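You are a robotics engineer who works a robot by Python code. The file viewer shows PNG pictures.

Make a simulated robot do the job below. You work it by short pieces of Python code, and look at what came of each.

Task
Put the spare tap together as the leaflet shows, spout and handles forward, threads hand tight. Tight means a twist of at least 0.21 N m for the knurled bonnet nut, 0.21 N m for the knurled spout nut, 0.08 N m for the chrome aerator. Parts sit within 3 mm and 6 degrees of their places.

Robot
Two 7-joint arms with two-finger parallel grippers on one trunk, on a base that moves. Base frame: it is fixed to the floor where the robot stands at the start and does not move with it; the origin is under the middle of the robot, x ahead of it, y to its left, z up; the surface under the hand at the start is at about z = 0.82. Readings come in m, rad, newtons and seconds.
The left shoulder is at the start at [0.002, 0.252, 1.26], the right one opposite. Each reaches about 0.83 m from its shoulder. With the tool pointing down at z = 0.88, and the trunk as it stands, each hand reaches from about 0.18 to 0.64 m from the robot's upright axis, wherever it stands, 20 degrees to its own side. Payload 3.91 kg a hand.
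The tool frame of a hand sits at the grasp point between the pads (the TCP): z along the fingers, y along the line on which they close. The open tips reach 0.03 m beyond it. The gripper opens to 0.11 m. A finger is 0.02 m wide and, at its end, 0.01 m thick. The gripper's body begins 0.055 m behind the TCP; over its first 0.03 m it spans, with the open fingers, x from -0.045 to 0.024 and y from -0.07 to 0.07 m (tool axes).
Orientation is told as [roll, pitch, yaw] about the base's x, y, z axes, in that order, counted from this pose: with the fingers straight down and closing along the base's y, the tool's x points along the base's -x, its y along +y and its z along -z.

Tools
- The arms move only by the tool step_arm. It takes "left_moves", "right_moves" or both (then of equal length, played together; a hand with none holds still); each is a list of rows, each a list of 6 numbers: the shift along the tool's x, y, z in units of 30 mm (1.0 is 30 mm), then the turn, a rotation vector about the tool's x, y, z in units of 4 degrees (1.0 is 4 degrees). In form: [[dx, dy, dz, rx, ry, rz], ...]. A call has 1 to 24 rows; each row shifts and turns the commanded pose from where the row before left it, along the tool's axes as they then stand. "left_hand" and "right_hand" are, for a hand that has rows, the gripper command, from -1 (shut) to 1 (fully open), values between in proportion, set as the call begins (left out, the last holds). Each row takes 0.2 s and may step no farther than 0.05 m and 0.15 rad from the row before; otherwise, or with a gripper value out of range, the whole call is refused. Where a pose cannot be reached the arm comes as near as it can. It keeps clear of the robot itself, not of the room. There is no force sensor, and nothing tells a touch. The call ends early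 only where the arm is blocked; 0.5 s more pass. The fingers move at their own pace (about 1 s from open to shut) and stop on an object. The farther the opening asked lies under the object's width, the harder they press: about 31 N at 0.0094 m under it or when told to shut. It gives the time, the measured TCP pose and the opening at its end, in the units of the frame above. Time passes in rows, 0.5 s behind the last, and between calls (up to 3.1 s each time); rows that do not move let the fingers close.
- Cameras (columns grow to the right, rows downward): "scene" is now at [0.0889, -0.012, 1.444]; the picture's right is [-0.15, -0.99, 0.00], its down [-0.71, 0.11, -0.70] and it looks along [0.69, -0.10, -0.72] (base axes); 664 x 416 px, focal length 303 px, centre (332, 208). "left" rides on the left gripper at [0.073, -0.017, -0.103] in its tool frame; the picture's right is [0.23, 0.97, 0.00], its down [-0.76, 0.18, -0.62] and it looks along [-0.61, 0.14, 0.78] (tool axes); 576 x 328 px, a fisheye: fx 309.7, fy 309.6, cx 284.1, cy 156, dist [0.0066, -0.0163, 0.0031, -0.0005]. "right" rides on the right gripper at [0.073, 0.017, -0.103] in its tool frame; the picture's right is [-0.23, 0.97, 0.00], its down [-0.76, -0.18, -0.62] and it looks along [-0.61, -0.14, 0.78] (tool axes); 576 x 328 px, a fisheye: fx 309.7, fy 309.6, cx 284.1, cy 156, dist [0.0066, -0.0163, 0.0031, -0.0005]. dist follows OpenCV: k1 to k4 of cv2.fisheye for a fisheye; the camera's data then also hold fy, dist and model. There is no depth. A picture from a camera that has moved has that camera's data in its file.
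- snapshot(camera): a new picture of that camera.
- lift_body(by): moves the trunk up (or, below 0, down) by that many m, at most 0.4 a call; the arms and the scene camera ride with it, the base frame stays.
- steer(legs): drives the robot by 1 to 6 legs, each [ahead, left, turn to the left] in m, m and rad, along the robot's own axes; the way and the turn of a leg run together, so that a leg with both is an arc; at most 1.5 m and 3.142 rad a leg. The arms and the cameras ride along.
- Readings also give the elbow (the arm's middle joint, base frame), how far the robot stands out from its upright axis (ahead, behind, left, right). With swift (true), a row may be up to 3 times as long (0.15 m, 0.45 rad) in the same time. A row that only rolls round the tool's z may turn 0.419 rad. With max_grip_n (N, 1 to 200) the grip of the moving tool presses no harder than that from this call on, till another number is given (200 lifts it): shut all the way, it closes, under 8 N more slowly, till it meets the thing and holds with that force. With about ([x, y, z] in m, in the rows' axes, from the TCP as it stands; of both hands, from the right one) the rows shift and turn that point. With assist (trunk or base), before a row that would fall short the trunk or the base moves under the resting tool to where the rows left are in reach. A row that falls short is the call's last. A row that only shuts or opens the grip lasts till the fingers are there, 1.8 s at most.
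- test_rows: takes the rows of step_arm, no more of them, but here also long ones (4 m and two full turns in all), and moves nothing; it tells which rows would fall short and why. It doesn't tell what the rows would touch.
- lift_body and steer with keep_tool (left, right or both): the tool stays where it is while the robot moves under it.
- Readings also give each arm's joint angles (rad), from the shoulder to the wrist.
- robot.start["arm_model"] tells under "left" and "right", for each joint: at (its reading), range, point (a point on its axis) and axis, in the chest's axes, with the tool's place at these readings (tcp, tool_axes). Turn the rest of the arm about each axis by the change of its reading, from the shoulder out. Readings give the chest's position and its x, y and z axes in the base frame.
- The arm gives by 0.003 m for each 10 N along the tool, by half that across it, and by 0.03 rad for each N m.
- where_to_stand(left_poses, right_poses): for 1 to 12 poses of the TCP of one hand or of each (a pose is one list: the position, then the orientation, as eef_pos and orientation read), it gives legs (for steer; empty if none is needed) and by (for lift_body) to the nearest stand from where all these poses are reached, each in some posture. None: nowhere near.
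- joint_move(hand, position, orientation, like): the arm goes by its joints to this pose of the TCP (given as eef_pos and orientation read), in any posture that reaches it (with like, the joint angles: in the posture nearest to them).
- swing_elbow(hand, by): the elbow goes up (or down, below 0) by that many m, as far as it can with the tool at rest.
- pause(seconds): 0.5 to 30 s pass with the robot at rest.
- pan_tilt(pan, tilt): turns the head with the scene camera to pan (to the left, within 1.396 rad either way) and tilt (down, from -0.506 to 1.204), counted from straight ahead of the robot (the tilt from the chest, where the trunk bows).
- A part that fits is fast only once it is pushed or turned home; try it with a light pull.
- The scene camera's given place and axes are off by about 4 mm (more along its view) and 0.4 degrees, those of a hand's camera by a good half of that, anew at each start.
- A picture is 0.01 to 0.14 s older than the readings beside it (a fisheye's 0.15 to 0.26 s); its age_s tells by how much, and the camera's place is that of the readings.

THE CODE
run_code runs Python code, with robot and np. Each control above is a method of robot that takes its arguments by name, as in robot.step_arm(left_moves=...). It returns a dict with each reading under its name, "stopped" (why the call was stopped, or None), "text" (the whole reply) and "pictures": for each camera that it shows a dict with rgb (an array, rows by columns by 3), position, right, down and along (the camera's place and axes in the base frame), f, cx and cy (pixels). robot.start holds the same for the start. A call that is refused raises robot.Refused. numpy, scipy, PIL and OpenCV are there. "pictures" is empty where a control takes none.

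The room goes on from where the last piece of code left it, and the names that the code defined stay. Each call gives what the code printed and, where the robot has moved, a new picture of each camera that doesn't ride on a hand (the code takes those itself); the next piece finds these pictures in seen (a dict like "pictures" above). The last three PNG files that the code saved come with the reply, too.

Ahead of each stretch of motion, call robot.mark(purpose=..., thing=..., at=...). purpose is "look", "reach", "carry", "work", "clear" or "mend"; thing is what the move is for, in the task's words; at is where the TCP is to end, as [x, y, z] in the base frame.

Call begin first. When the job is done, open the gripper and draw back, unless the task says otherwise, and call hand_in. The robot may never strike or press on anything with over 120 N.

Request:
begin()

```text
The code runs in /workdir/runs/start0.
t: 0.0
left_eef_pos: [0.421, 0.0971, 1.0795]
left_orientation: [-0.001, -0.001, 0.0]
left_width: 0.1098
left_joint angles: [1.585, 0.489, -1.408, 1.796, -1.639, 1.702, -1.848]
left_elbow: [0.3108, 0.3836, 1.2296]
right_eef_pos: [0.4767, -0.3626, 0.9995]
right_orientation: [0.001, 0.001, 0.001]
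right_width: 0.11
right_joint angles: [1.021, -0.33, 0.784, 1.588, -0.876, -2.009, -0.84]
right_elbow: [0.2716, -0.1673, 1.078]
trunk travel left (down, up): [-0.514, 0.0]
robot x, y, heading: [-0.0013, -0.0006, 0.002]
stands out: [0.529, 0.28, 0.447, 0.432]
chest position: [-0.0174, -0.0002, 1.2625]
chest axes: [[0.9928, 0.0, -0.12], [0.0, 1.0, 0.0], [0.12, 0.0, 0.9928]]
head pan, tilt: [-0.147, 0.799]
at 0 s; pictures: scene
```

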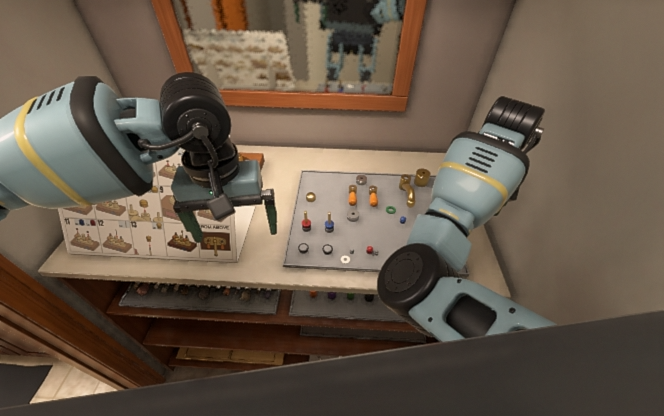

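```python
from PIL import Image
import cv2
def save(p,name,scale=2,crop=None):
    im=Image.fromarray(p['rgb'])
    if crop: im=im.crop(crop)
    im=im.resize((int(im.width*scale),int(im.height*scale)),Image.LANCZOS); im.save(name)
print(robot.start.keys())
print(robot.start['arm_model'])
P={}
for c in ['scene','left','right']:
    r=robot.snapshot(camera=c); P[c]=r['pictures'][c]; 
    print({k:v for k,v in P[c].items() if k!='rgb'})
    save(P[c],c+'.png',2.5)
```

```text
dict_keys(['stopped', 'text', 't', 'left_eef_pos', 'left_orientation', 'left_width', 'left_joint angles', 'left_elbow', 'right_eef_pos', 'right_orientation', 'right_width', 'right_joint angles', 'right_elbow', 'trunk travel left (down, up)', 'robot x, y, heading', 'stands out', 'chest position', 'chest axes', 'head pan, tilt', 'pictures', 'arm_model'])
{'left': {'at': [1.58424, 0.48904, -1.40778, 1.79507, -1.63834, 1.701, -1.84761], 'range': [[-1.15192, 2.96706], [-0.40143, 2.56563], [-2.56563, 2.56563], [0.03491, 2.51327], [-2.86234, 2.86234], [-2.00713, 2.00713], [-3.00197, 3.00197]], 'point': [[0.02, 0.182, 0.0], [0.02, 0.252, 0.0], [0.1081, 0.2989, 0.0012], [0.3276, 0.3822, 0.009], [0.3814, 0.2964, 0.0264], [0.4343, 0.0971, 0.0602], [0.4409, 0.0971, 0.0056]], 'axis': [[0.0, -1.0, 0.0], [-0.0135, 0.0, 0.9999], [-0.8827, -0.4698, -0.0119], [0.0896, -0.1433, -0.9856], [-0.2534, 0.9538, -0.1617], [0.955, 0.2733, 0.1155], [-0.1202, 0.0003, 0.9928]], 'slides': [False, False, False, False, False, False, False], 'tcp': [0.4572, 0.0971, -0.1285], 'tool_axes': [[-0.9928, 0.0, -0.1202], [0.0, 1.0, -0.0003], [0.1202, -0.0003, -0.9928]]}, 'right': {'at': [1.02154, -0.32934, 0.78383, 1.58912, -0.87616, -2.00887, -0.83915], 'range': [[-1.15192, 2.96706], [-0.40143, 2.56563], [-2.56563, 2.56563], [0.03491, 2.51327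], [-2.86234, 2.86234], [-2.00713, 2.00713], [-3.00197, 3.00197]], 'point': [[0.02, -0.182, 0.0], [0.02, -0.252, 0.0], [0.1006, -0.2197, -0.0493], [0.3055, -0.1644, -0.1499], [0.3841, -0.2213, -0.1159], [0.4989, -0.362, -0.0127], [0.5055, -0.362, -0.0673]], 'axis': [[0.0, -1.0, 0.0], [-0.5221, 0.0, -0.8529], [0.807, 0.3235, -0.494], [-0.1732, -0.6702, -0.7217], [0.5497, -0.6738, 0.4938], [-0.7387, -0.6681, -0.0892], [0.12, 0.0, -0.9928]], 'slides': [False, False, False, False, False, False, False], 'tcp': [0.5217, -0.362, -0.2014], 'tool_axes': [[-0.9928, 0.0001, -0.12], [0.0001, 1.0, 0.0], [0.12, 0.0, -0.9928]]}}
{'position': array([ 0.0889, -0.012 ,  1.444 ]), 'right': array([-0.1468, -0.9892,  0.    ]), 'down': array([-0.7095,  0.1053, -0.6968]), 'along': array([ 0.6893, -0.1023, -0.7172]), 'f': 303.0, 'cx': 332.0, 'cy': 208.0, 'age_s': 0.034}
{'position': array([0.3491, 0.08  , 1.1837]), 'right': array([-2.292e-01,  9.733e-01,  4.000e-04]), 'down': array([0.7604, 0.1789, 0.6243]), 'along': array([ 0.6077,  0.1434, -0.7812]), 'f': 309.7, 'cx': 284.1, 'cy': 156.0, 'fy': 309.6, 'dist': array([ 0.0066, -0.0163,  0.0031, -0.0005]), 'model': 'fisheye', 'age_s': 0.244}
{'position': array([ 0.4051, -0.3449,  1.1018]), 'right': array([2.283e-01, 9.736e-01, 9.000e-04]), 'down': array([ 0.7608, -0.1789,  0.6239]), 'along': array([ 0.6076, -0.1417, -0.7815]), 'f': 309.7, 'cx': 284.1, 'cy': 156.0, 'fy': 309.6, 'dist': array([ 0.0066, -0.0163,  0.0031, -0.0005]), 'model': 'fisheye', 'age_s': 0.233}
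at 0 s; pictures: scene.png, left.png, right.png
```

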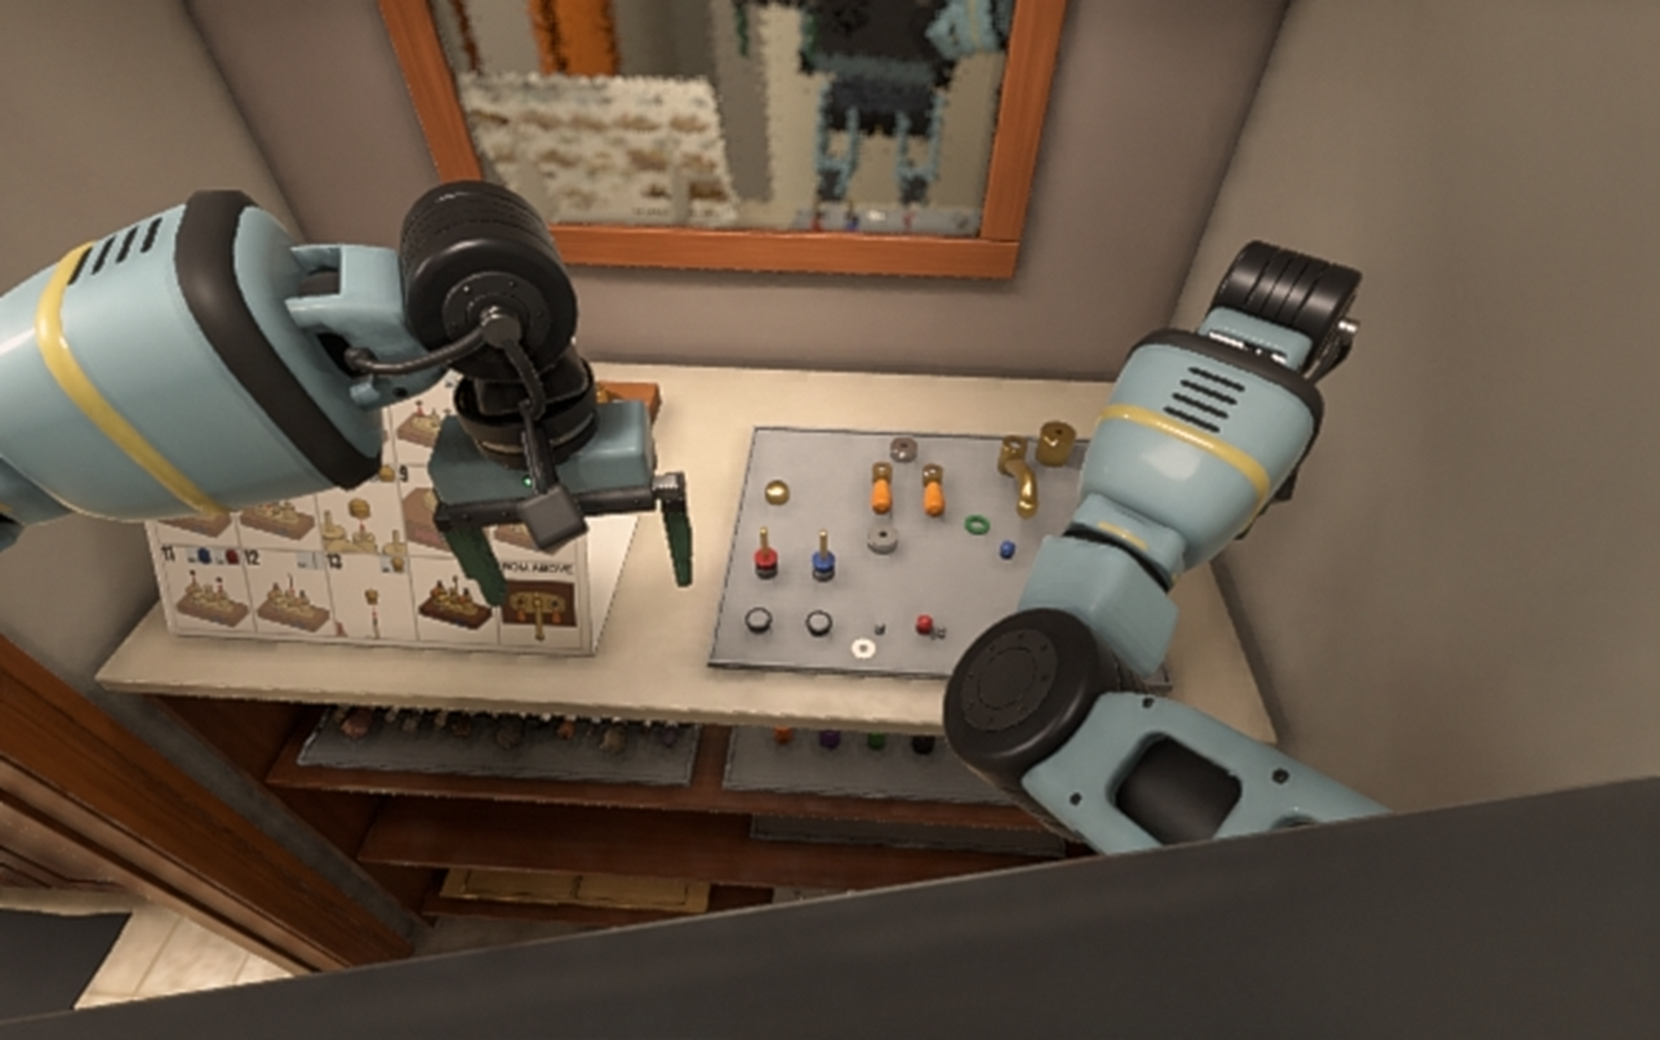

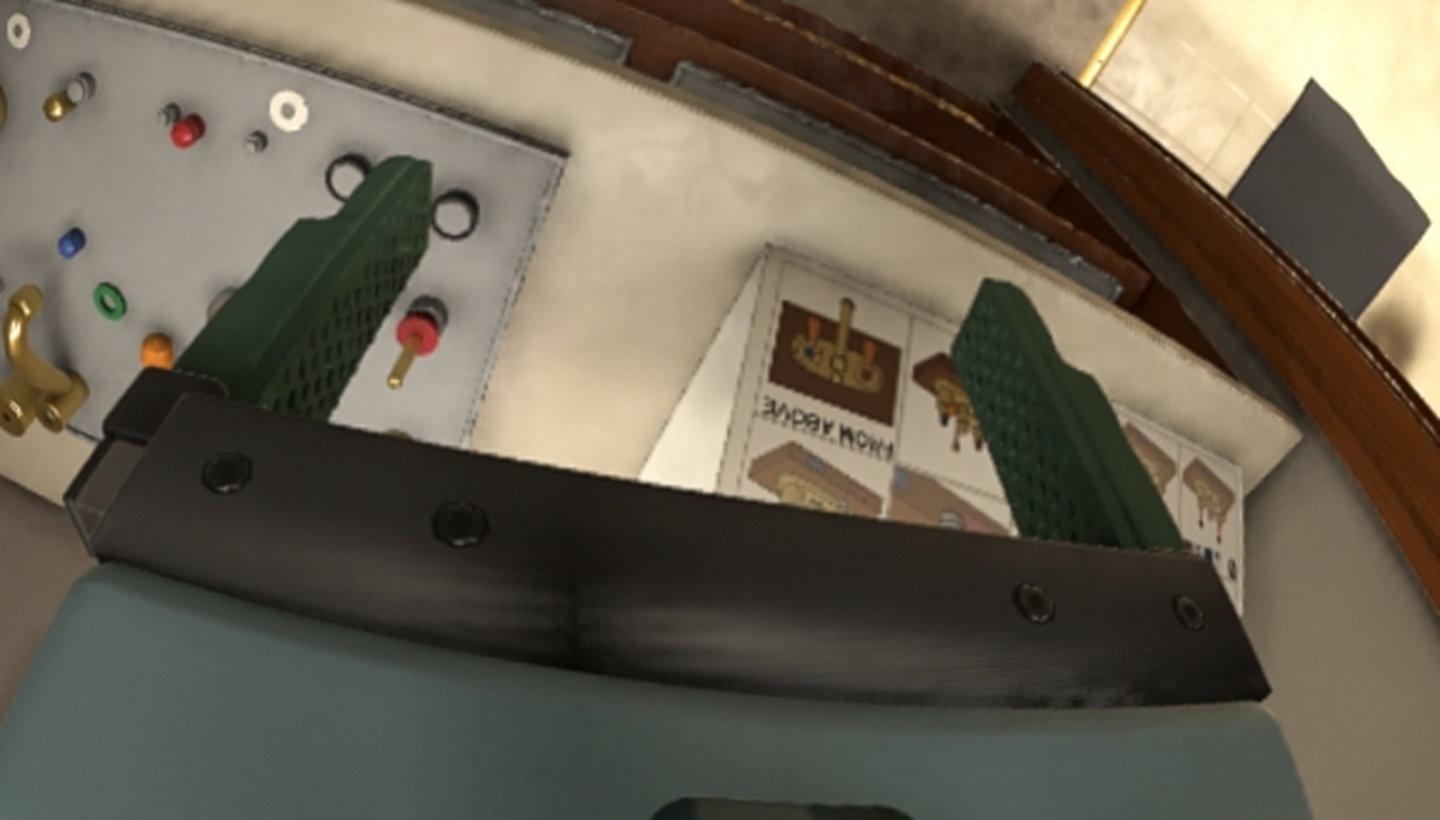

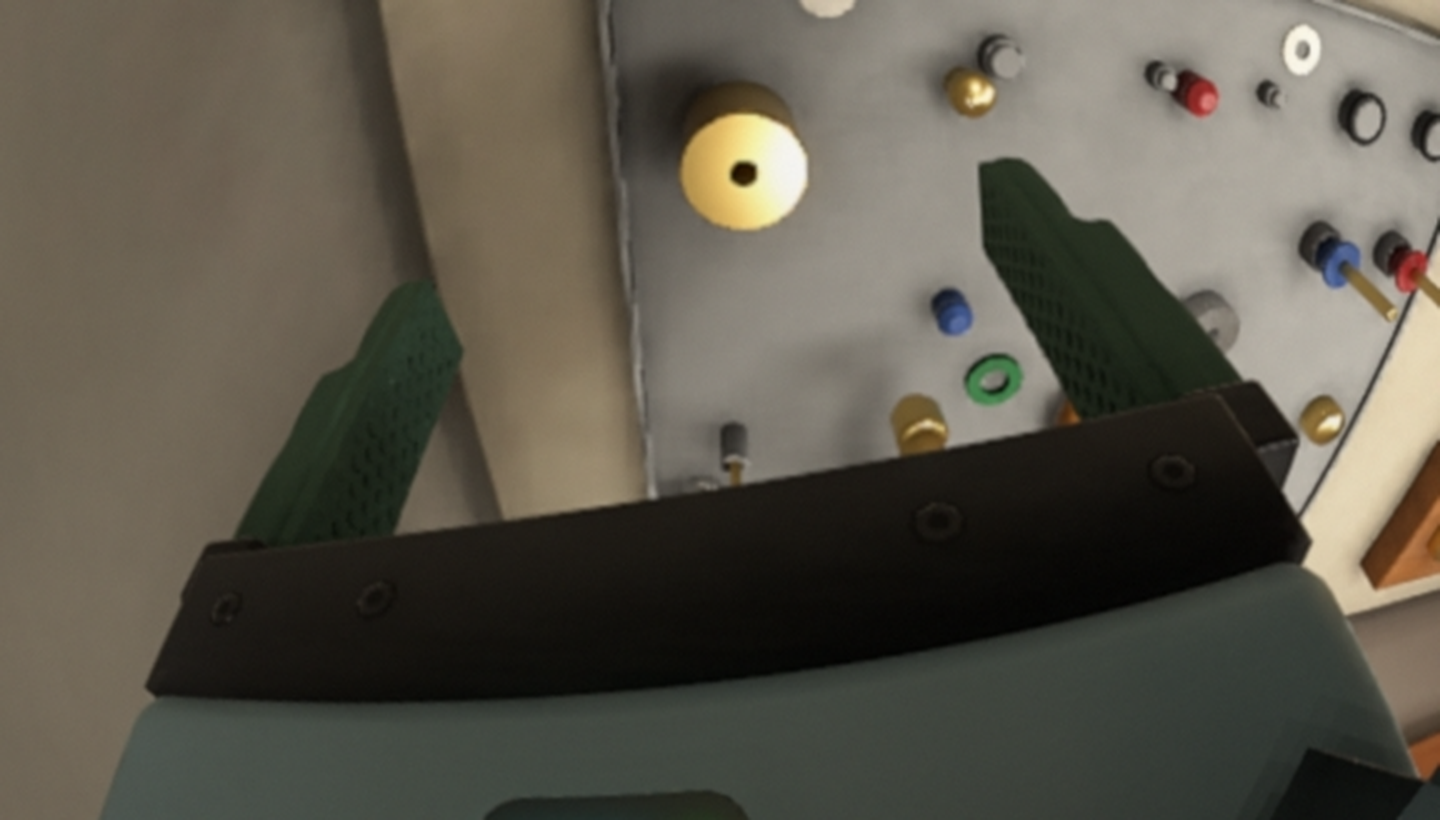

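```python
from scipy.spatial.transform import Rotation as Rot
R0=np.diag([-1.,1,-1])
def o2R(o): return Rot.from_euler('xyz',o).as_matrix()@R0
def R2o(R): return Rot.from_matrix(R@R0.T).as_euler('xyz')
def ray(p,u,v):
    if p.get('model')=='fisheye':
        x=(u-p['cx'])/p['f']; y=(v-p['cy'])/p['fy']; td=np.hypot(x,y); k=p['dist']; t=td
        for _ in range(20):
            t=td/(1+k[0]*t**2+k[1]*t**4+k[2]*t**6+k[3]*t**8)
        s=np.sin(t)/max(td,1e-9); d=np.array([x*s,y*s,np.cos(t)])
    else:
        d=np.array([(u-p['cx'])/p['f'],(v-p['cy'])/p['f'],1.]); d/=np.linalg.norm(d)
    return d[0]*np.array(p['right'])+d[1]*np.array(p['down'])+d[2]*np.array(p['along'])
def proj(p,X):
    X=np.asarray(X,float); d=X-np.array(p['position'])
    x=d@np.array(p['right']); y=d@np.array(p['down']); z=d@np.array(p['along'])
    if p.get('model')=='fisheye':
        r=np.hypot(x,y); t=np.arctan2(r,z); k=p['dist']
        td=t*(1+k[0]*t**2+k[1]*t**4+k[2]*t**6+k[3]*t**8); s=td/np.maximum(r,1e-12)
        return np.stack([p['cx']+p['f']*x*s,p['cy']+p['fy']*y*s],-1)
    return np.stack([p['cx']+p['f']*x/z,p['cy']+p['f']*y/z],-1)
def onz(p,u,v,z):
    d=ray(p,u,v); o=np.array(p['position']); return o+d*(z-o[2])/d[2]
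def tri(obs):
    A=np.zeros((3,3)); b=np.zeros(3)
    for p,u,v in obs:
        d=ray(p,u,v); M=np.eye(3)-np.outer(d,d); A+=M; b+=M@np.array(p['position'])
    X=np.linalg.solve(A,b)
    return X,[np.round(proj(p,X)-[u,v],1) for p,u,v in obs]
np.set_printoptions(precision=4,suppress=True,linewidth=150)
s=P['scene'];l=P['left'];r_=P['right']
for n,(u,v) in dict(cardBL=(167,633),cardBR=(594,654),cardBack=(640,515),matFL=(709,665),matBL=(755,428),matFR=(1172,688),tabFL=(97,682),tabFR=(1275,742),tabB=(700,367),board=(660,405)).items():
    print(n,onz(s,u/2.5,v/2.5,0.82))
print(tri([(s,594/2.5,654/2.5),(l,768/2.5,243/2.5)]))
print(tri([(s,709/2.5,665/2.5),(l,568/2.5,153/2.5)]))
print(tri([(s,863/2.5,648/2.5),(l,288/2.5,110/2.5),(r_,1301/2.5,49/2.5)]))
print(tri([(s,977/2.5,524/2.5),(l,109/2.5,301/2.5),(r_,994/2.5,379/2.5)]))
print(tri([(s,501/2.5,562/2.5),(l,893/2.5,462/2.5)]))
save(s,'a.png',6,(40,130,290,280))
save(s,'b.png',6,(270,150,480,290))
```

```text
cardBL [0.6299 0.5801 0.82  ]
cardBR [0.5414 0.1547 0.82  ]
cardBack [0.7288 0.1151 0.82  ]
matFL [0.5122 0.0437 0.82  ]
matBL [ 0.8682 -0.0289  0.82  ]
matFR [ 0.4222 -0.3882  0.82  ]
tabFL [0.5785 0.6201 0.82  ]
tabFR [ 0.3565 -0.4539  0.82  ]
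tabB [1.0174 0.038  0.82  ]
board [0.9359 0.0938 0.82  ]
(array([0.5019, 0.1415, 0.874 ]), [array([-0.6,  0.2]), array([-1.1,  0. ])])
(array([0.4909, 0.0433, 0.848 ]), [array([-0.9,  0.9]), array([-2.2,  1.2])])
(array([ 0.498 , -0.1078,  0.8289]), [array([1.1, 1.8]), array([0.3, 1.8]), array([1.9, 2.1])])
(array([ 0.6437, -0.2629,  0.8299]), [array([0.7, 1.2]), array([0.4, 0.8]), array([1.1, 2. ])])
(array([0.5292, 0.1937, 0.9767]), [array([0.1, 0.3]), array([-0. ,  0.8])])
at 0 s; pictures: a.png, b.png
```

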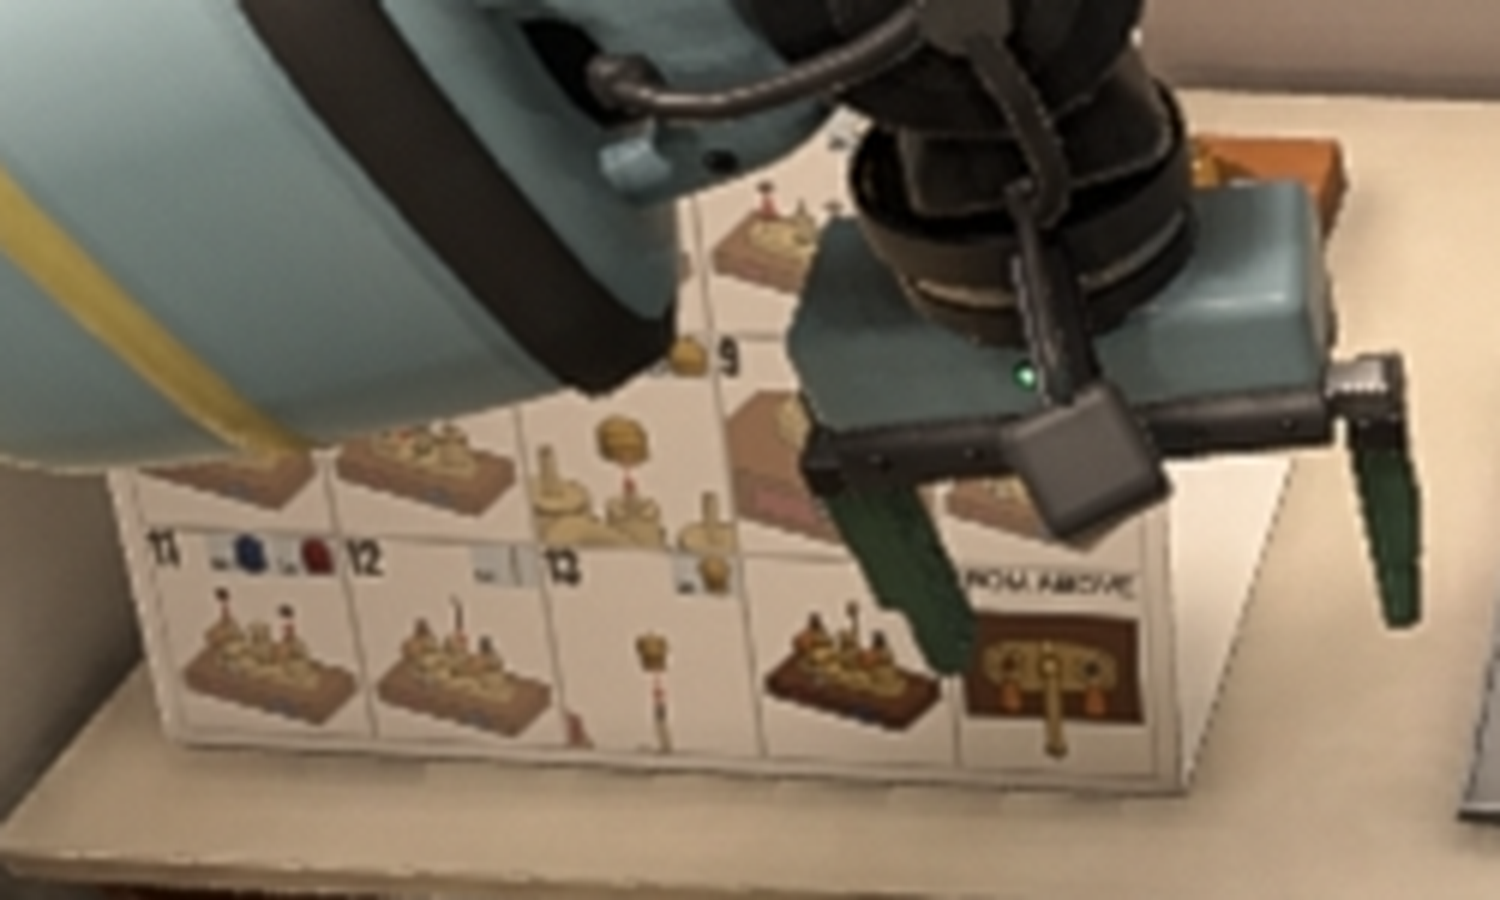

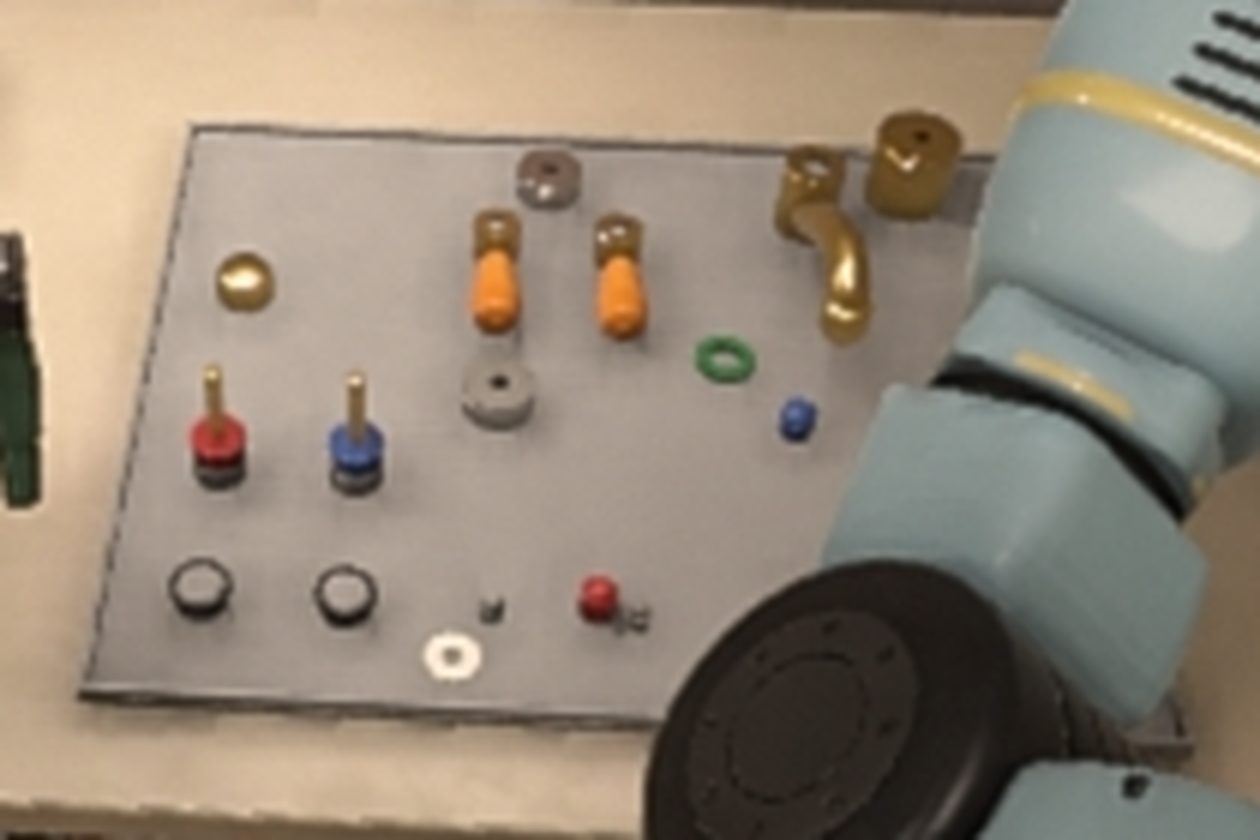

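```python
from scipy.spatial.transform import Slerp
ST=dict(robot.start)
CMD={h:(np.array(ST[h+'_eef_pos']),o2R(ST[h+'_orientation'])) for h in ['left','right']}
def upd(r):
    global ST
    for k,v in r.items():
        if k not in('pictures','text'): ST[k]=v
    return r
def meas(h): return np.array(ST[h+'_eef_pos']),o2R(ST[h+'_orientation'])
def rows_from(poses,start):
    p,R=start; rows=[]
    for q,Q in poses:
        d=R.T@(q-p)/0.03; w=np.degrees(Rot.from_matrix(R.T@Q).as_rotvec())/4
        rows.append([float(x) for x in np.r_[d,w]]); p,R=q,Q
    return rows
def plan(start,wps,v=0.04,w=0.13,n=None,ease=True,smooth=0):
    # poses through waypoints, v m/row and w rad/row at most
    pts=[start]+list(wps); cost=[0]
    for a,b in zip(pts[:-1],pts[1:]):
        rv=Rot.from_matrix(a[1].T@b[1]).as_rotvec()
        cost.append(cost[-1]+max(np.linalg.norm(b[0]-a[0])/v,np.linalg.norm(rv)/w,1e-6))
    T=cost[-1]
    def at(c):
        i=min(max(np.searchsorted(cost,c)-1,0),len(pts)-2); f=np.clip((c-cost[i])/(cost[i+1]-cost[i]),0,1)
        a,b=pts[i],pts[i+1]
        return a[0]+(b[0]-a[0])*f, a[1]@Rot.from_rotvec(Rot.from_matrix(a[1].T@b[1]).as_rotvec()*f).as_matrix()
    if n is None: n=int(np.ceil(T+(1 if ease and T>2 else 0)))
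    n=max(n,1); wt=np.ones(n)
    if ease and n>3: wt[0]=wt[-1]=0.5
    cs=np.cumsum(wt)/wt.sum()*T
    return [at(c) for c in cs]
def PR(p,o): return (np.array(p,float),o2R(o))
def show(r):
    print('t',r['t'],'stopped',r['stopped'])
    for h in ['left','right']:
        print(h,np.array(r[h+'_eef_pos']),np.array(r[h+'_orientation']),'w',r[h+'_width'],'q',np.array(r[h+'_joint angles']),'elb',np.array(r[h+'_elbow']))
def camtool(h):
    return np.array([0.073,-0.017 if h=='left' else 0.017,-0.103])
def lookpose(h,cam,target,elev=27):
    d=np.array(target)-np.array(cam); d=d/np.linalg.norm(d)
    yaw=np.arctan2(d[1],d[0]); dep=np.arcsin(-d[2])
    pitch=-(np.pi/2-dep-np.radians(elev))
    R=o2R([0,pitch,yaw]); return np.array(cam)-R@camtool(h),R
L1=lookpose('left',[0.34,0.37,1.14],[0.63,0.33,0.98])
print(L1[0],R2o(L1[1]))
ps=plan(CMD['left'],[L1]); rows=rows_from(ps,CMD['left'])
print(len(rows)); print(robot.test_rows(left_moves=rows)['text'])
```

```text
[0.4596 0.3707 1.0961] [ 0.     -0.5994 -0.1371]
8
every row is in reach
at 0 s; pictures: scene
```

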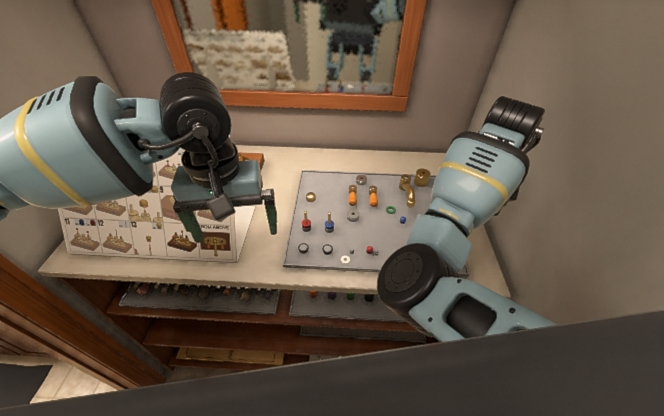

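```python
GRIP={'left':1.0,'right':1.0}
def run(left=None,right=None,lg=None,rg=None,verbose=True,**kw):
    # left/right: lists of absolute poses
    n=max(len(left or []),len(right or []))
    seq={}
    for h,ps in(('left',left),('right',right)):
        if ps: seq[h]=list(ps)+[ps[-1]]*(n-len(ps))
    r=None
    k=int(np.ceil(n/24)); m=int(np.ceil(n/k))
    for i in range(0,n,m):
        a=dict(kw)
        for h in seq:
            a[h+'_moves']=rows_from(seq[h][i:i+m],CMD[h])
            g=lg if h=='left' else rg
            if g is not None and i==0: a[h+'_hand']=float(g); GRIP[h]=g
        r=upd(robot.step_arm(**a))
        for h in seq: CMD[h]=seq[h][i:i+m][-1]
        if r['stopped']:
            print('STOPPED',r['text']); break
    if verbose:
        print('t',r['t'])
        for h in seq:
            p,R=meas(h)
            print(h,p,np.array(r[h+'_orientation']),'w',r[h+'_width'],'err mm',np.round((p-CMD[h][0])*1000,1),'deg',np.round(np.degrees(Rot.from_matrix(R@CMD[h][1].T).as_rotvec()),2),'\n  q',np.array(r[h+'_joint angles']),'elb',np.array(r[h+'_elbow']))
    return r
def snap(c):
    r=upd(robot.snapshot(camera=c)); return r['pictures'][c]
def saveh(p,name,scale=3,crop=(0,0,576,230)):
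    im=Image.fromarray(p['rgb']).crop(crop).rotate(180)
    im.resize((int(im.width*scale),int(im.height*scale)),Image.LANCZOS).save(name)
robot.mark(purpose='look',thing='leaflet',at=list(map(float,L1[0])))
r=run(left=ps)
print(r['text']); print(r['pictures'].keys())
l1=snap('left'); saveh(l1,'l1.png',3.2)
s1=snap('scene'); save(s1,'s1.png',2.5)
```

```text
t 2.1
left [0.4596 0.3693 1.096 ] [-0.003 -0.602 -0.139] w 0.1098 err mm [ 0.  -1.4 -0.1] deg [-0.16 -0.13 -0.21] 
  q [ 1.447  1.339 -1.318  2.084 -1.972  1.122 -2.466] elb [0.1043 0.5676 1.2442]
t: 2.1
left_eef_pos: [0.4596, 0.3693, 1.096]
left_orientation: [-0.003, -0.602, -0.139]
left_width: 0.1098
left_joint angles: [1.447, 1.339, -1.318, 2.084, -1.972, 1.122, -2.466]
left_elbow: [0.1043, 0.5676, 1.2442]
right_eef_pos: [0.4766, -0.3626, 0.9995]
right_orientation: [0.001, 0.001, 0.001]
right_width: 0.11
right_joint angles: [1.021, -0.33, 0.784, 1.588, -0.876, -2.009, -0.84]
right_elbow: [0.2716, -0.1673, 1.078]
left joints allow a turn about the tool's z of: [0.524, -5.411]
trunk travel left (down, up): [-0.514, 0.0]
robot x, y, heading: [-0.0013, -0.0006, 0.002]
stands out: [0.529, 0.28, 0.64, 0.432]
chest position: [-0.0175, -0.0002, 1.2625]
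chest axes: [[0.9928, -0.0001, -0.12], [0.0001, 1.0, 0.0], [0.12, 0.0, 0.9928]]
head pan, tilt: [-0.147, 0.799]
dict_keys([])
at 2 s; pictures: scene, l1.png, s1.png
```

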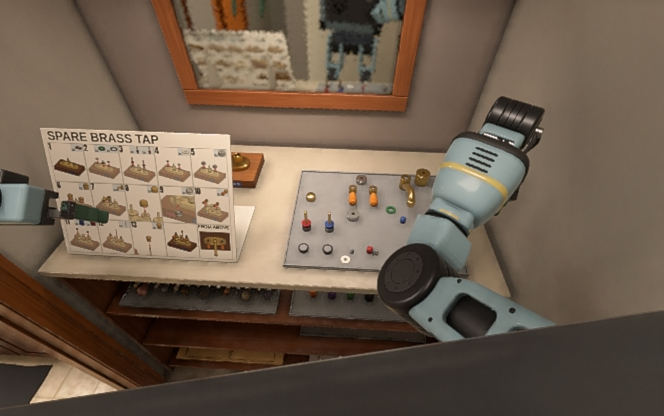

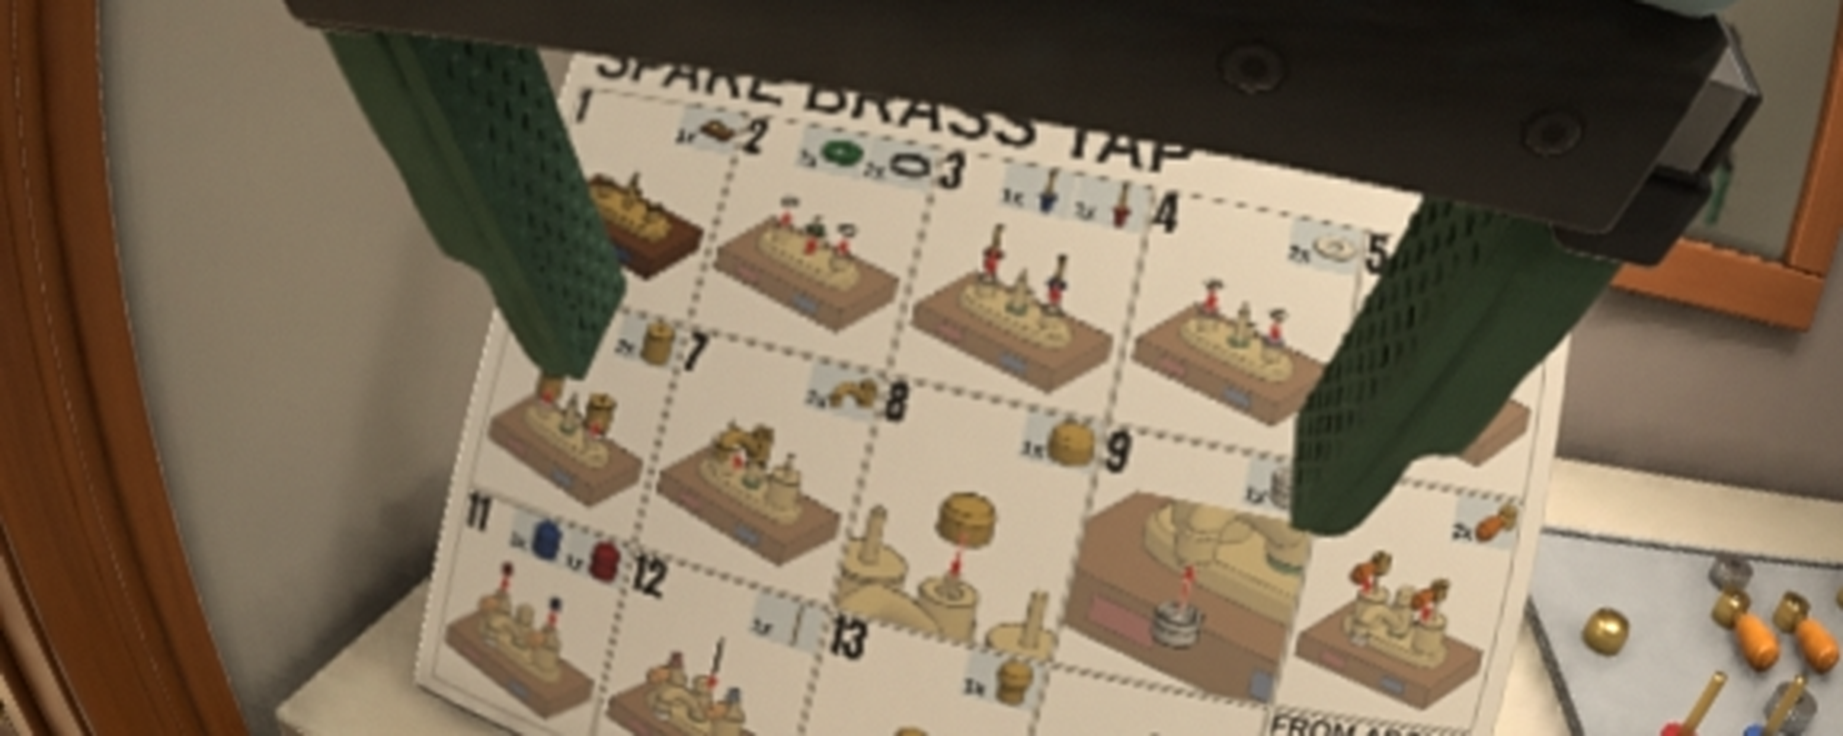

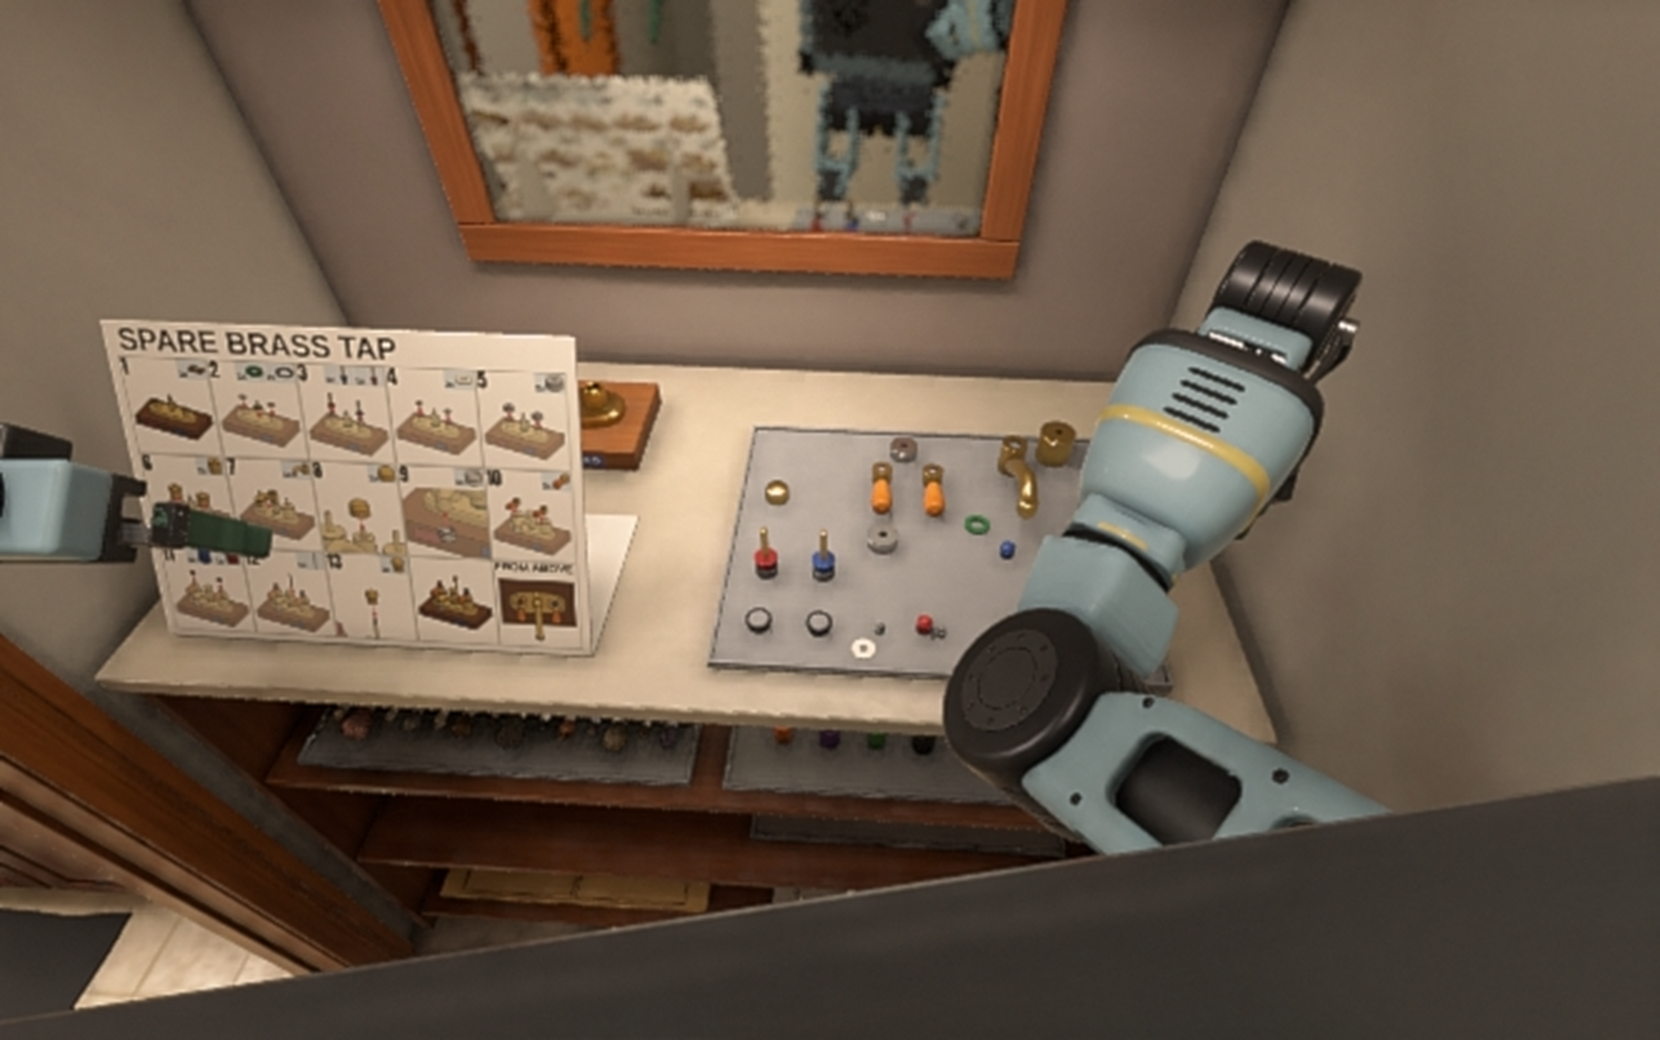

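```python
def hp(x,y,scale=3.2,crop=(0,0,576,230)):
    # pixel in rotated, scaled hand picture -> raw pixel
    return crop[2]-x/scale-0.5, crop[3]-y/scale-0.5
def sp(x,y,scale=2.5,o=(0,0)): return o[0]+x/scale-0.5,o[1]+y/scale-0.5
BL,e=tri([(s1,*sp(170,633)),(l1,*hp(414,683))]);print(BL,e)
for a,b in [((122,358),(582,88)),((312,463),(880,372)),((399,468),(1105,425)),((495,561),(1272,705)),((477,368),(1365,232)),((487,470),(1310,463))]:
    print(tri([(s1,*sp(*a)),(l1,*hp(*b))]))
print(onz(s1,*sp(170,633),0.82),onz(s1,*sp(594,654),0.82))
```

```text
[0.6083 0.5599 0.8362] [array([0. , 2.8]), array([-1.2,  4.6])]
(array([0.7641, 0.5404, 1.0532]), [array([-0.1,  0. ]), array([-0., -0.])])
(array([0.6794, 0.3849, 0.978 ]), [array([0.5, 0.7]), array([0.3, 1.4])])
(array([0.656 , 0.3014, 0.9807]), [array([0.5, 0.9]), array([0.4, 2. ])])
(array([0.5938, 0.23  , 0.9082]), [array([0.3, 1.5]), array([-0.,  3.])])
(array([0.6841, 0.2111, 1.0597]), [array([1. , 1.5]), array([0.8, 2.8])])
(array([0.6455, 0.2235, 0.9784]), [array([0.2, 0.6]), array([0.2, 1.2])])
[0.6313 0.5792 0.82  ] [0.5431 0.1561 0.82  ]
at 2 s; pictures: none, as the robot has not moved
```

```python
cA=np.array([0.6313,0.5792,0.82]); cB=np.array([0.5431,0.1561,0.82])
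ex=(cB-cA)/np.linalg.norm(cB-cA); fwd=np.cross([0,0,1],ex); print(ex,fwd,np.degrees(np.arctan2(fwd[1],fwd[0])),np.linalg.norm(cB-cA))
for lean in [20,25,28,30,35]:
    up=np.cos(np.radians(lean))*np.array([0,0,1])+np.sin(np.radians(lean))*fwd; n=np.cross(ex,up)
    out=[]
    for px in [(101,320),(575,337)]:
        d=ray(s1,*sp(*px)); o=s1['position']; X=o+d*((cA-o)@n)/(d@n); out.append((X,(X-cA)@ex,(X-cA)@up))
    print(lean,out)
lean=28; up=np.cos(np.radians(lean))*np.array([0,0,1])+np.sin(np.radians(lean))*fwd
def rect(p,O,e1,e2,a0,a1,b0,b1,res,name=None):
    A,B=np.meshgrid(np.arange(a0,a1,res),np.arange(b1,b0,-res))
    X=O+A[...,None]*e1+B[...,None]*e2
    uv=proj(p,X).astype(np.float32)
    im=cv2.remap(p['rgb'],uv[...,0],uv[...,1],cv2.INTER_LANCZOS4)
    if name: Image.fromarray(im).save(name)
    return im
rect(l1,cA,ex,up,-0.01,0.44,0.0,0.31,0.00025,'r1.png');
```

```text
[-0.2041 -0.979   0.    ] [ 0.979  -0.2041  0.    ] -11.775318823576711 0.4321953840567944
20 [(array([0.7238, 0.5009, 1.1126]), np.float64(0.05775833966739865), np.float64(0.3113875750608671)), (array([0.6426, 0.1137, 1.1113]), np.float64(0.45344001931253114), np.float64(0.310020662084502))]
25 [(array([0.7521, 0.5238, 1.0978]), np.float64(0.029588487149018905), np.float64(0.3065493992995428)), (array([0.6671, 0.1192, 1.0966]), np.float64(0.44296633743081687), np.float64(0.30514398097556483))]
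28 [(array([0.7687, 0.5372, 1.0891]), np.float64(0.013029626369605017), np.float64(0.30481968194165315)), (array([0.6816, 0.1225, 1.0879]), np.float64(0.4368115895282566), np.float64(0.3033872840819048))]
30 [(array([0.7797, 0.5461, 1.0834]), np.float64(0.002074423288643012), np.float64(0.30413853320539574)), (array([0.6911, 0.1247, 1.0821]), np.float64(0.43274043843570514), np.float64(0.3026862962497132))]
35 [(array([0.8072, 0.5683, 1.0691]), np.float64(-0.0252163257078653), np.float64(0.30406132491981347)), (array([0.7149, 0.1301, 1.0678]), np.float64(0.42260139812039244), np.float64(0.3025520911721509))]
at 2 s; pictures: r1.png
```

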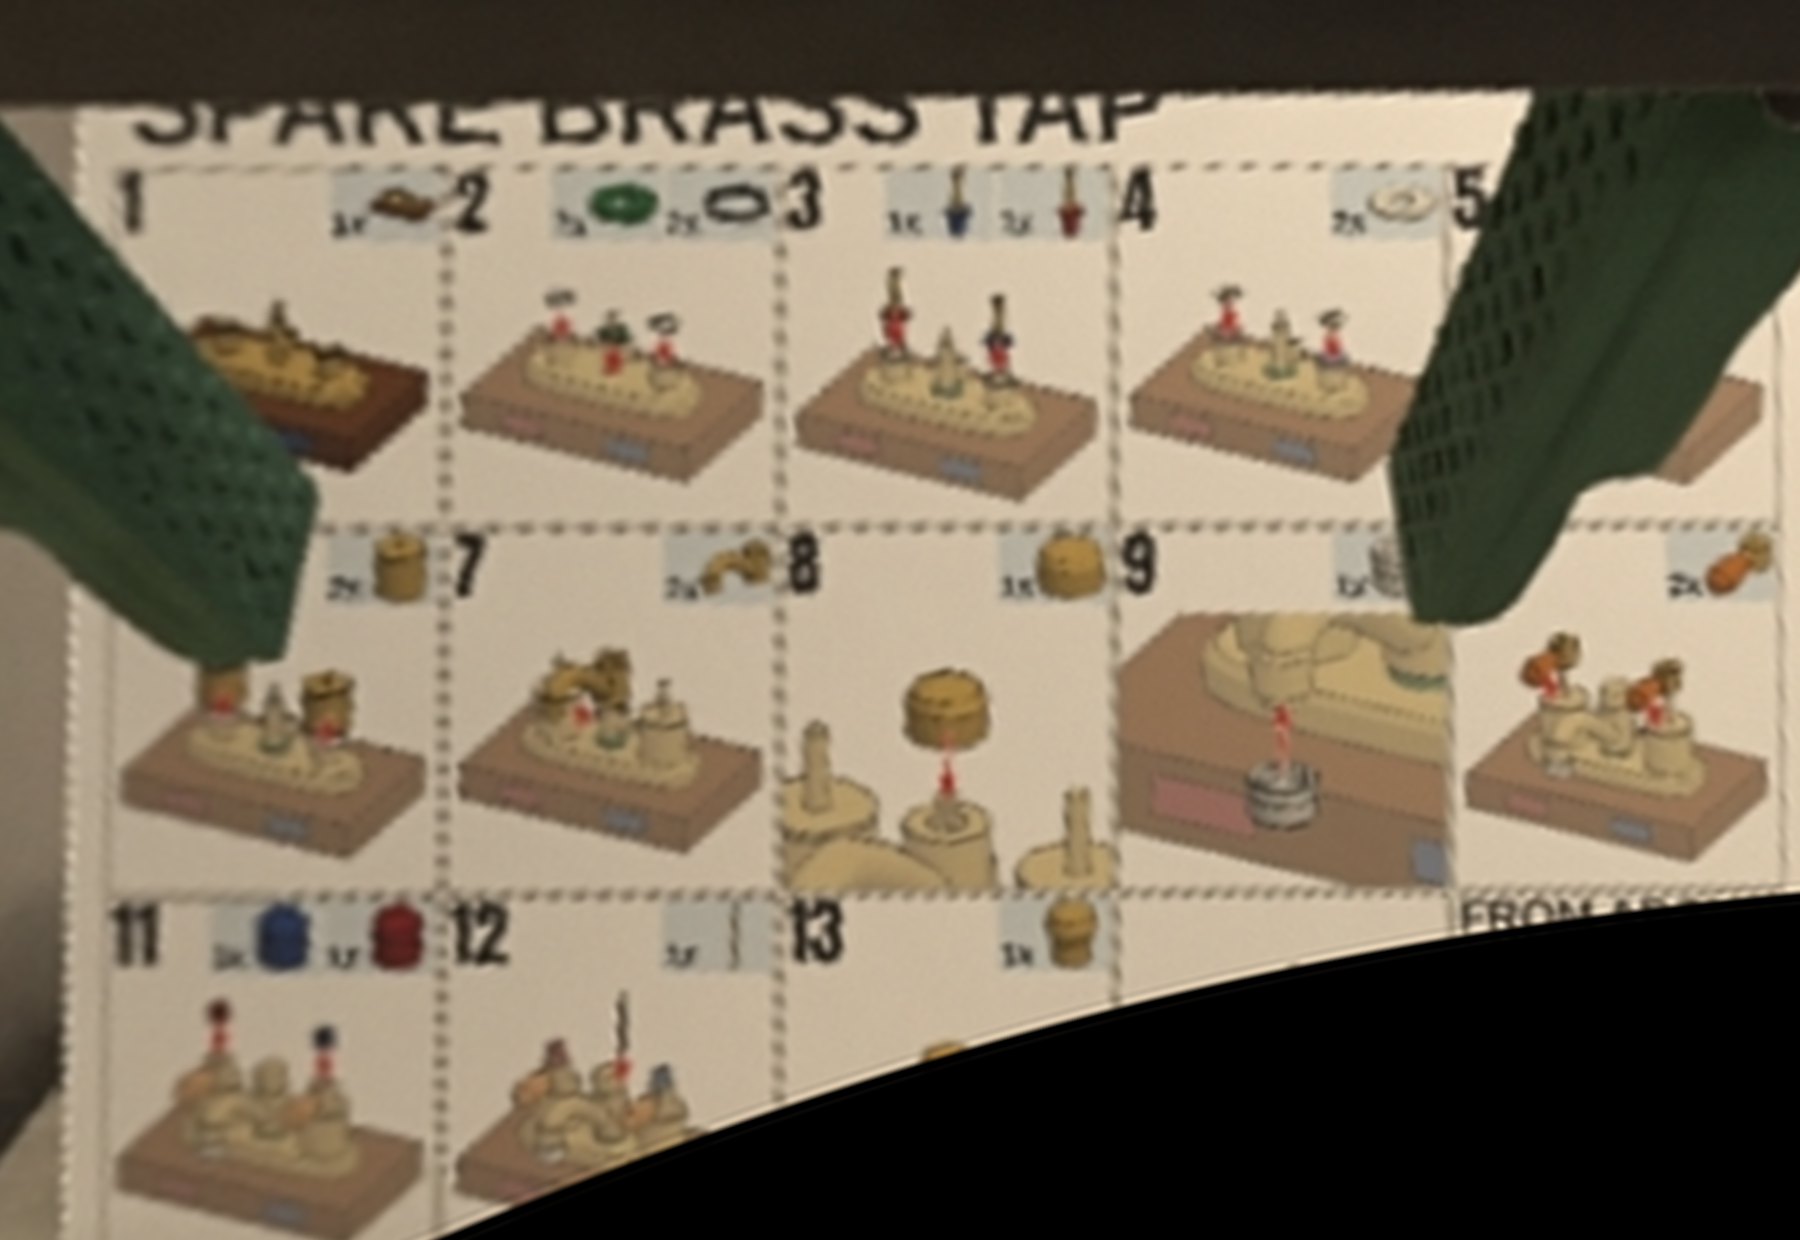

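```python
TH=np.radians(-11.78); fT=np.array([np.cos(TH),np.sin(TH),0]); lT=np.array([-np.sin(TH),np.cos(TH),0]); zT=np.array([0,0,1.])
RT=np.stack([fT,lT,zT],1)
def T(X): return np.asarray(X)@RT
def W(x): return RT@np.asarray(x,float)
for n,(px,z) in dict(boardFRb=((638,468),.82),boardFRt=((638,455),.845),boardBRt=((660,384),.845),valveR=((597,388),.875),tabFL=((97,680),.82),tabFR=((1275,740),.82),tabBack=((700,367),.82),tabBack2=((1100,381),.82),tabR=((1208,560),.82),floorCab=((425,915),0),door=((412,955),0),matFL=((709,665),.823),matBL=((755,428),.823),matFR=((1172,688),.823)).items():
    print(n,T(onz(s1,*sp(*px),z)))
for px in [(1290,0),(1172,325),(185,0),(350,325)]:
    d=T(ray(s1,*sp(*px))); o=T(s1['position']); print('corner',o+d*(0.99-o[0])/d[0])
for x in [0.6,0.65,0.7,0.75,0.8,0.85,0.9,0.95,1.0,1.1]:
    tgt=(np.array([x,0.252,0.92]),o2R([0,0,0]))
    print(x,robot.test_rows(left_moves=rows_from([tgt],CMD['left']))['text'])
    print('   ',robot.where_to_stand(left_poses=[[x,0.252,0.92,0,0,0]])['text'])
```

```text
boardFRb [0.7722 0.285  0.82  ]
boardFRt [0.768  0.2793 0.845 ]
boardBRt [0.9128 0.2841 0.845 ]
valveR [0.8584 0.3478 0.875 ]
tabFL [0.4431 0.729  0.82  ]
tabFR [ 0.4448 -0.3715  0.82  ]
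tabBack [0.9912 0.2474 0.82  ]
tabBack2 [ 0.9901 -0.318   0.82  ]
tabR [ 0.6597 -0.3732  0.82  ]
floorCab [0.4804 0.748  0.    ]
door [0.4174 0.7429 0.    ]
matFL [0.4918 0.1482 0.823 ]
matBL [0.8546 0.1503 0.823 ]
matFR [ 0.4919 -0.2914  0.823 ]
corner [ 0.99   -0.3875  1.2691]
corner [ 0.99   -0.3882  0.9114]
corner [0.99   0.7349 1.256 ]
corner [0.99   0.738  0.8715]
0.6 every row is in reach
    legs: [[0.075, 0.0, 0.0]]
by: -0.1
0.65 left hand would fall short: row 1 (row 1: joint 7 at its end (1 is at the shoulder); short by 0.019 m and 0.035 rad; the last pose is in reach with the trunk moved by -0.1 m; with assist the robot looks for a place from which the rows are in reach)
    legs: [[0.075, 0.0, 0.0]]
by: -0.1
0.7 left hand would fall short: row 1 (row 1: joint 7 at its end (1 is at the shoulder); short by 0.062 m and 0.122 rad; the last pose is in reach with the trunk moved by -0.1 m; with assist the robot looks for a place from which the rows are in reach)
    legs: [[0.15, 0.0, 0.0]]
by: -0.1
0.75 left hand would fall short: row 1 (row 1: joint 7 at its end (1 is at the shoulder); short by 0.106 m and 0.192 rad; no clear posture reaches the last pose from here; it does with the base 0.1 m ahead and 0.0 to the left and the trunk moved by -0.15; with assist the robot looks for a place from which the rows are in reach)
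    legs: [[0.15, 0.0, 0.0], [0.0, 0.0, -0.262]]
by: -0.1
0.8 left hand would fall short: row 1 (row 1: joint 7 at its end (1 is at the shoulder); short by 0.15 m and 0.227 rad; no clear posture reaches the last pose from here; it does with the base 0.2 m ahead and 0.0 to the left and the trunk moved by -0.15; with assist the robot looks for a place from which the rows are in reach)
    legs: [[0.15, 0.0, 0.0], [0.0, 0.0, -0.262]]
by: -0.2
0.85 left hand would fall short: row 1 (row 1: joint 7 at its end (1 is at the shoulder); short by 0.196 m and 0.279 rad; no clear posture reaches the last pose from here; it does with the base 0.2 m ahead and 0.0 to the left and the trunk moved by -0.15; with assist the robot looks for a place from which the rows are in reach)
    legs: [[0.15, 0.0, 0.0], [0.0, 0.0, -0.524]]
by: -0.2
0.9 left hand would fall short: row 1 (row 1: joint 7 at its end (1 is at the shoulder); short by 0.242 m and 0.297 rad; no clear posture reaches the last pose from here; it does with the base 0.3 m ahead and 0.0 to the left and the trunk moved by -0.15; with assist the robot looks for a place from which the rows are in reach)
    legs: [[0.15, 0.075, 0.0], [0.0, 0.0, -1.047]]
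by: -0.1
0.95 left hand would fall short: row 1 (row 1: joint 7 at its end (1 is at the shoulder); short by 0.289 m and 0.332 rad; no clear posture reaches the last pose from here; it does with the base 0.3 m ahead and 0.0 to the left and the trunk moved by -0.15; with assist the robot looks for a place from which the rows are in reach)
    legs: [[0.225, 0.375, 0.0], [0.0, 0.0, -1.047]]
by: -0.1
1.0 left hand would fall short: row 1 (row 1: joint 7 at its end (1 is at the shoulder); short by 0.336 m and 0.367 rad; no clear posture reaches the last pose from here; it does with the base 0.45 m ahead and 0.0 to the left; with assist the robot looks for a place from which the rows are in reach)
    legs: [[0.225, 0.375, 0.0], [0.0, 0.0, -1.571]]
by: -0.1
1.1 left hand would fall short: row 1 (row 1: joint 7 at its end (1 is at the shoulder); short by 0.431 m and 0.384 rad; no clear posture reaches the last pose from here; it does with the base 0.45 m ahead and 0.0 to the left and the trunk moved by -0.15; with assist the robot looks for a place from which the rows are in reach)
    legs: None
by: None
at 2 s; pictures: scene
```

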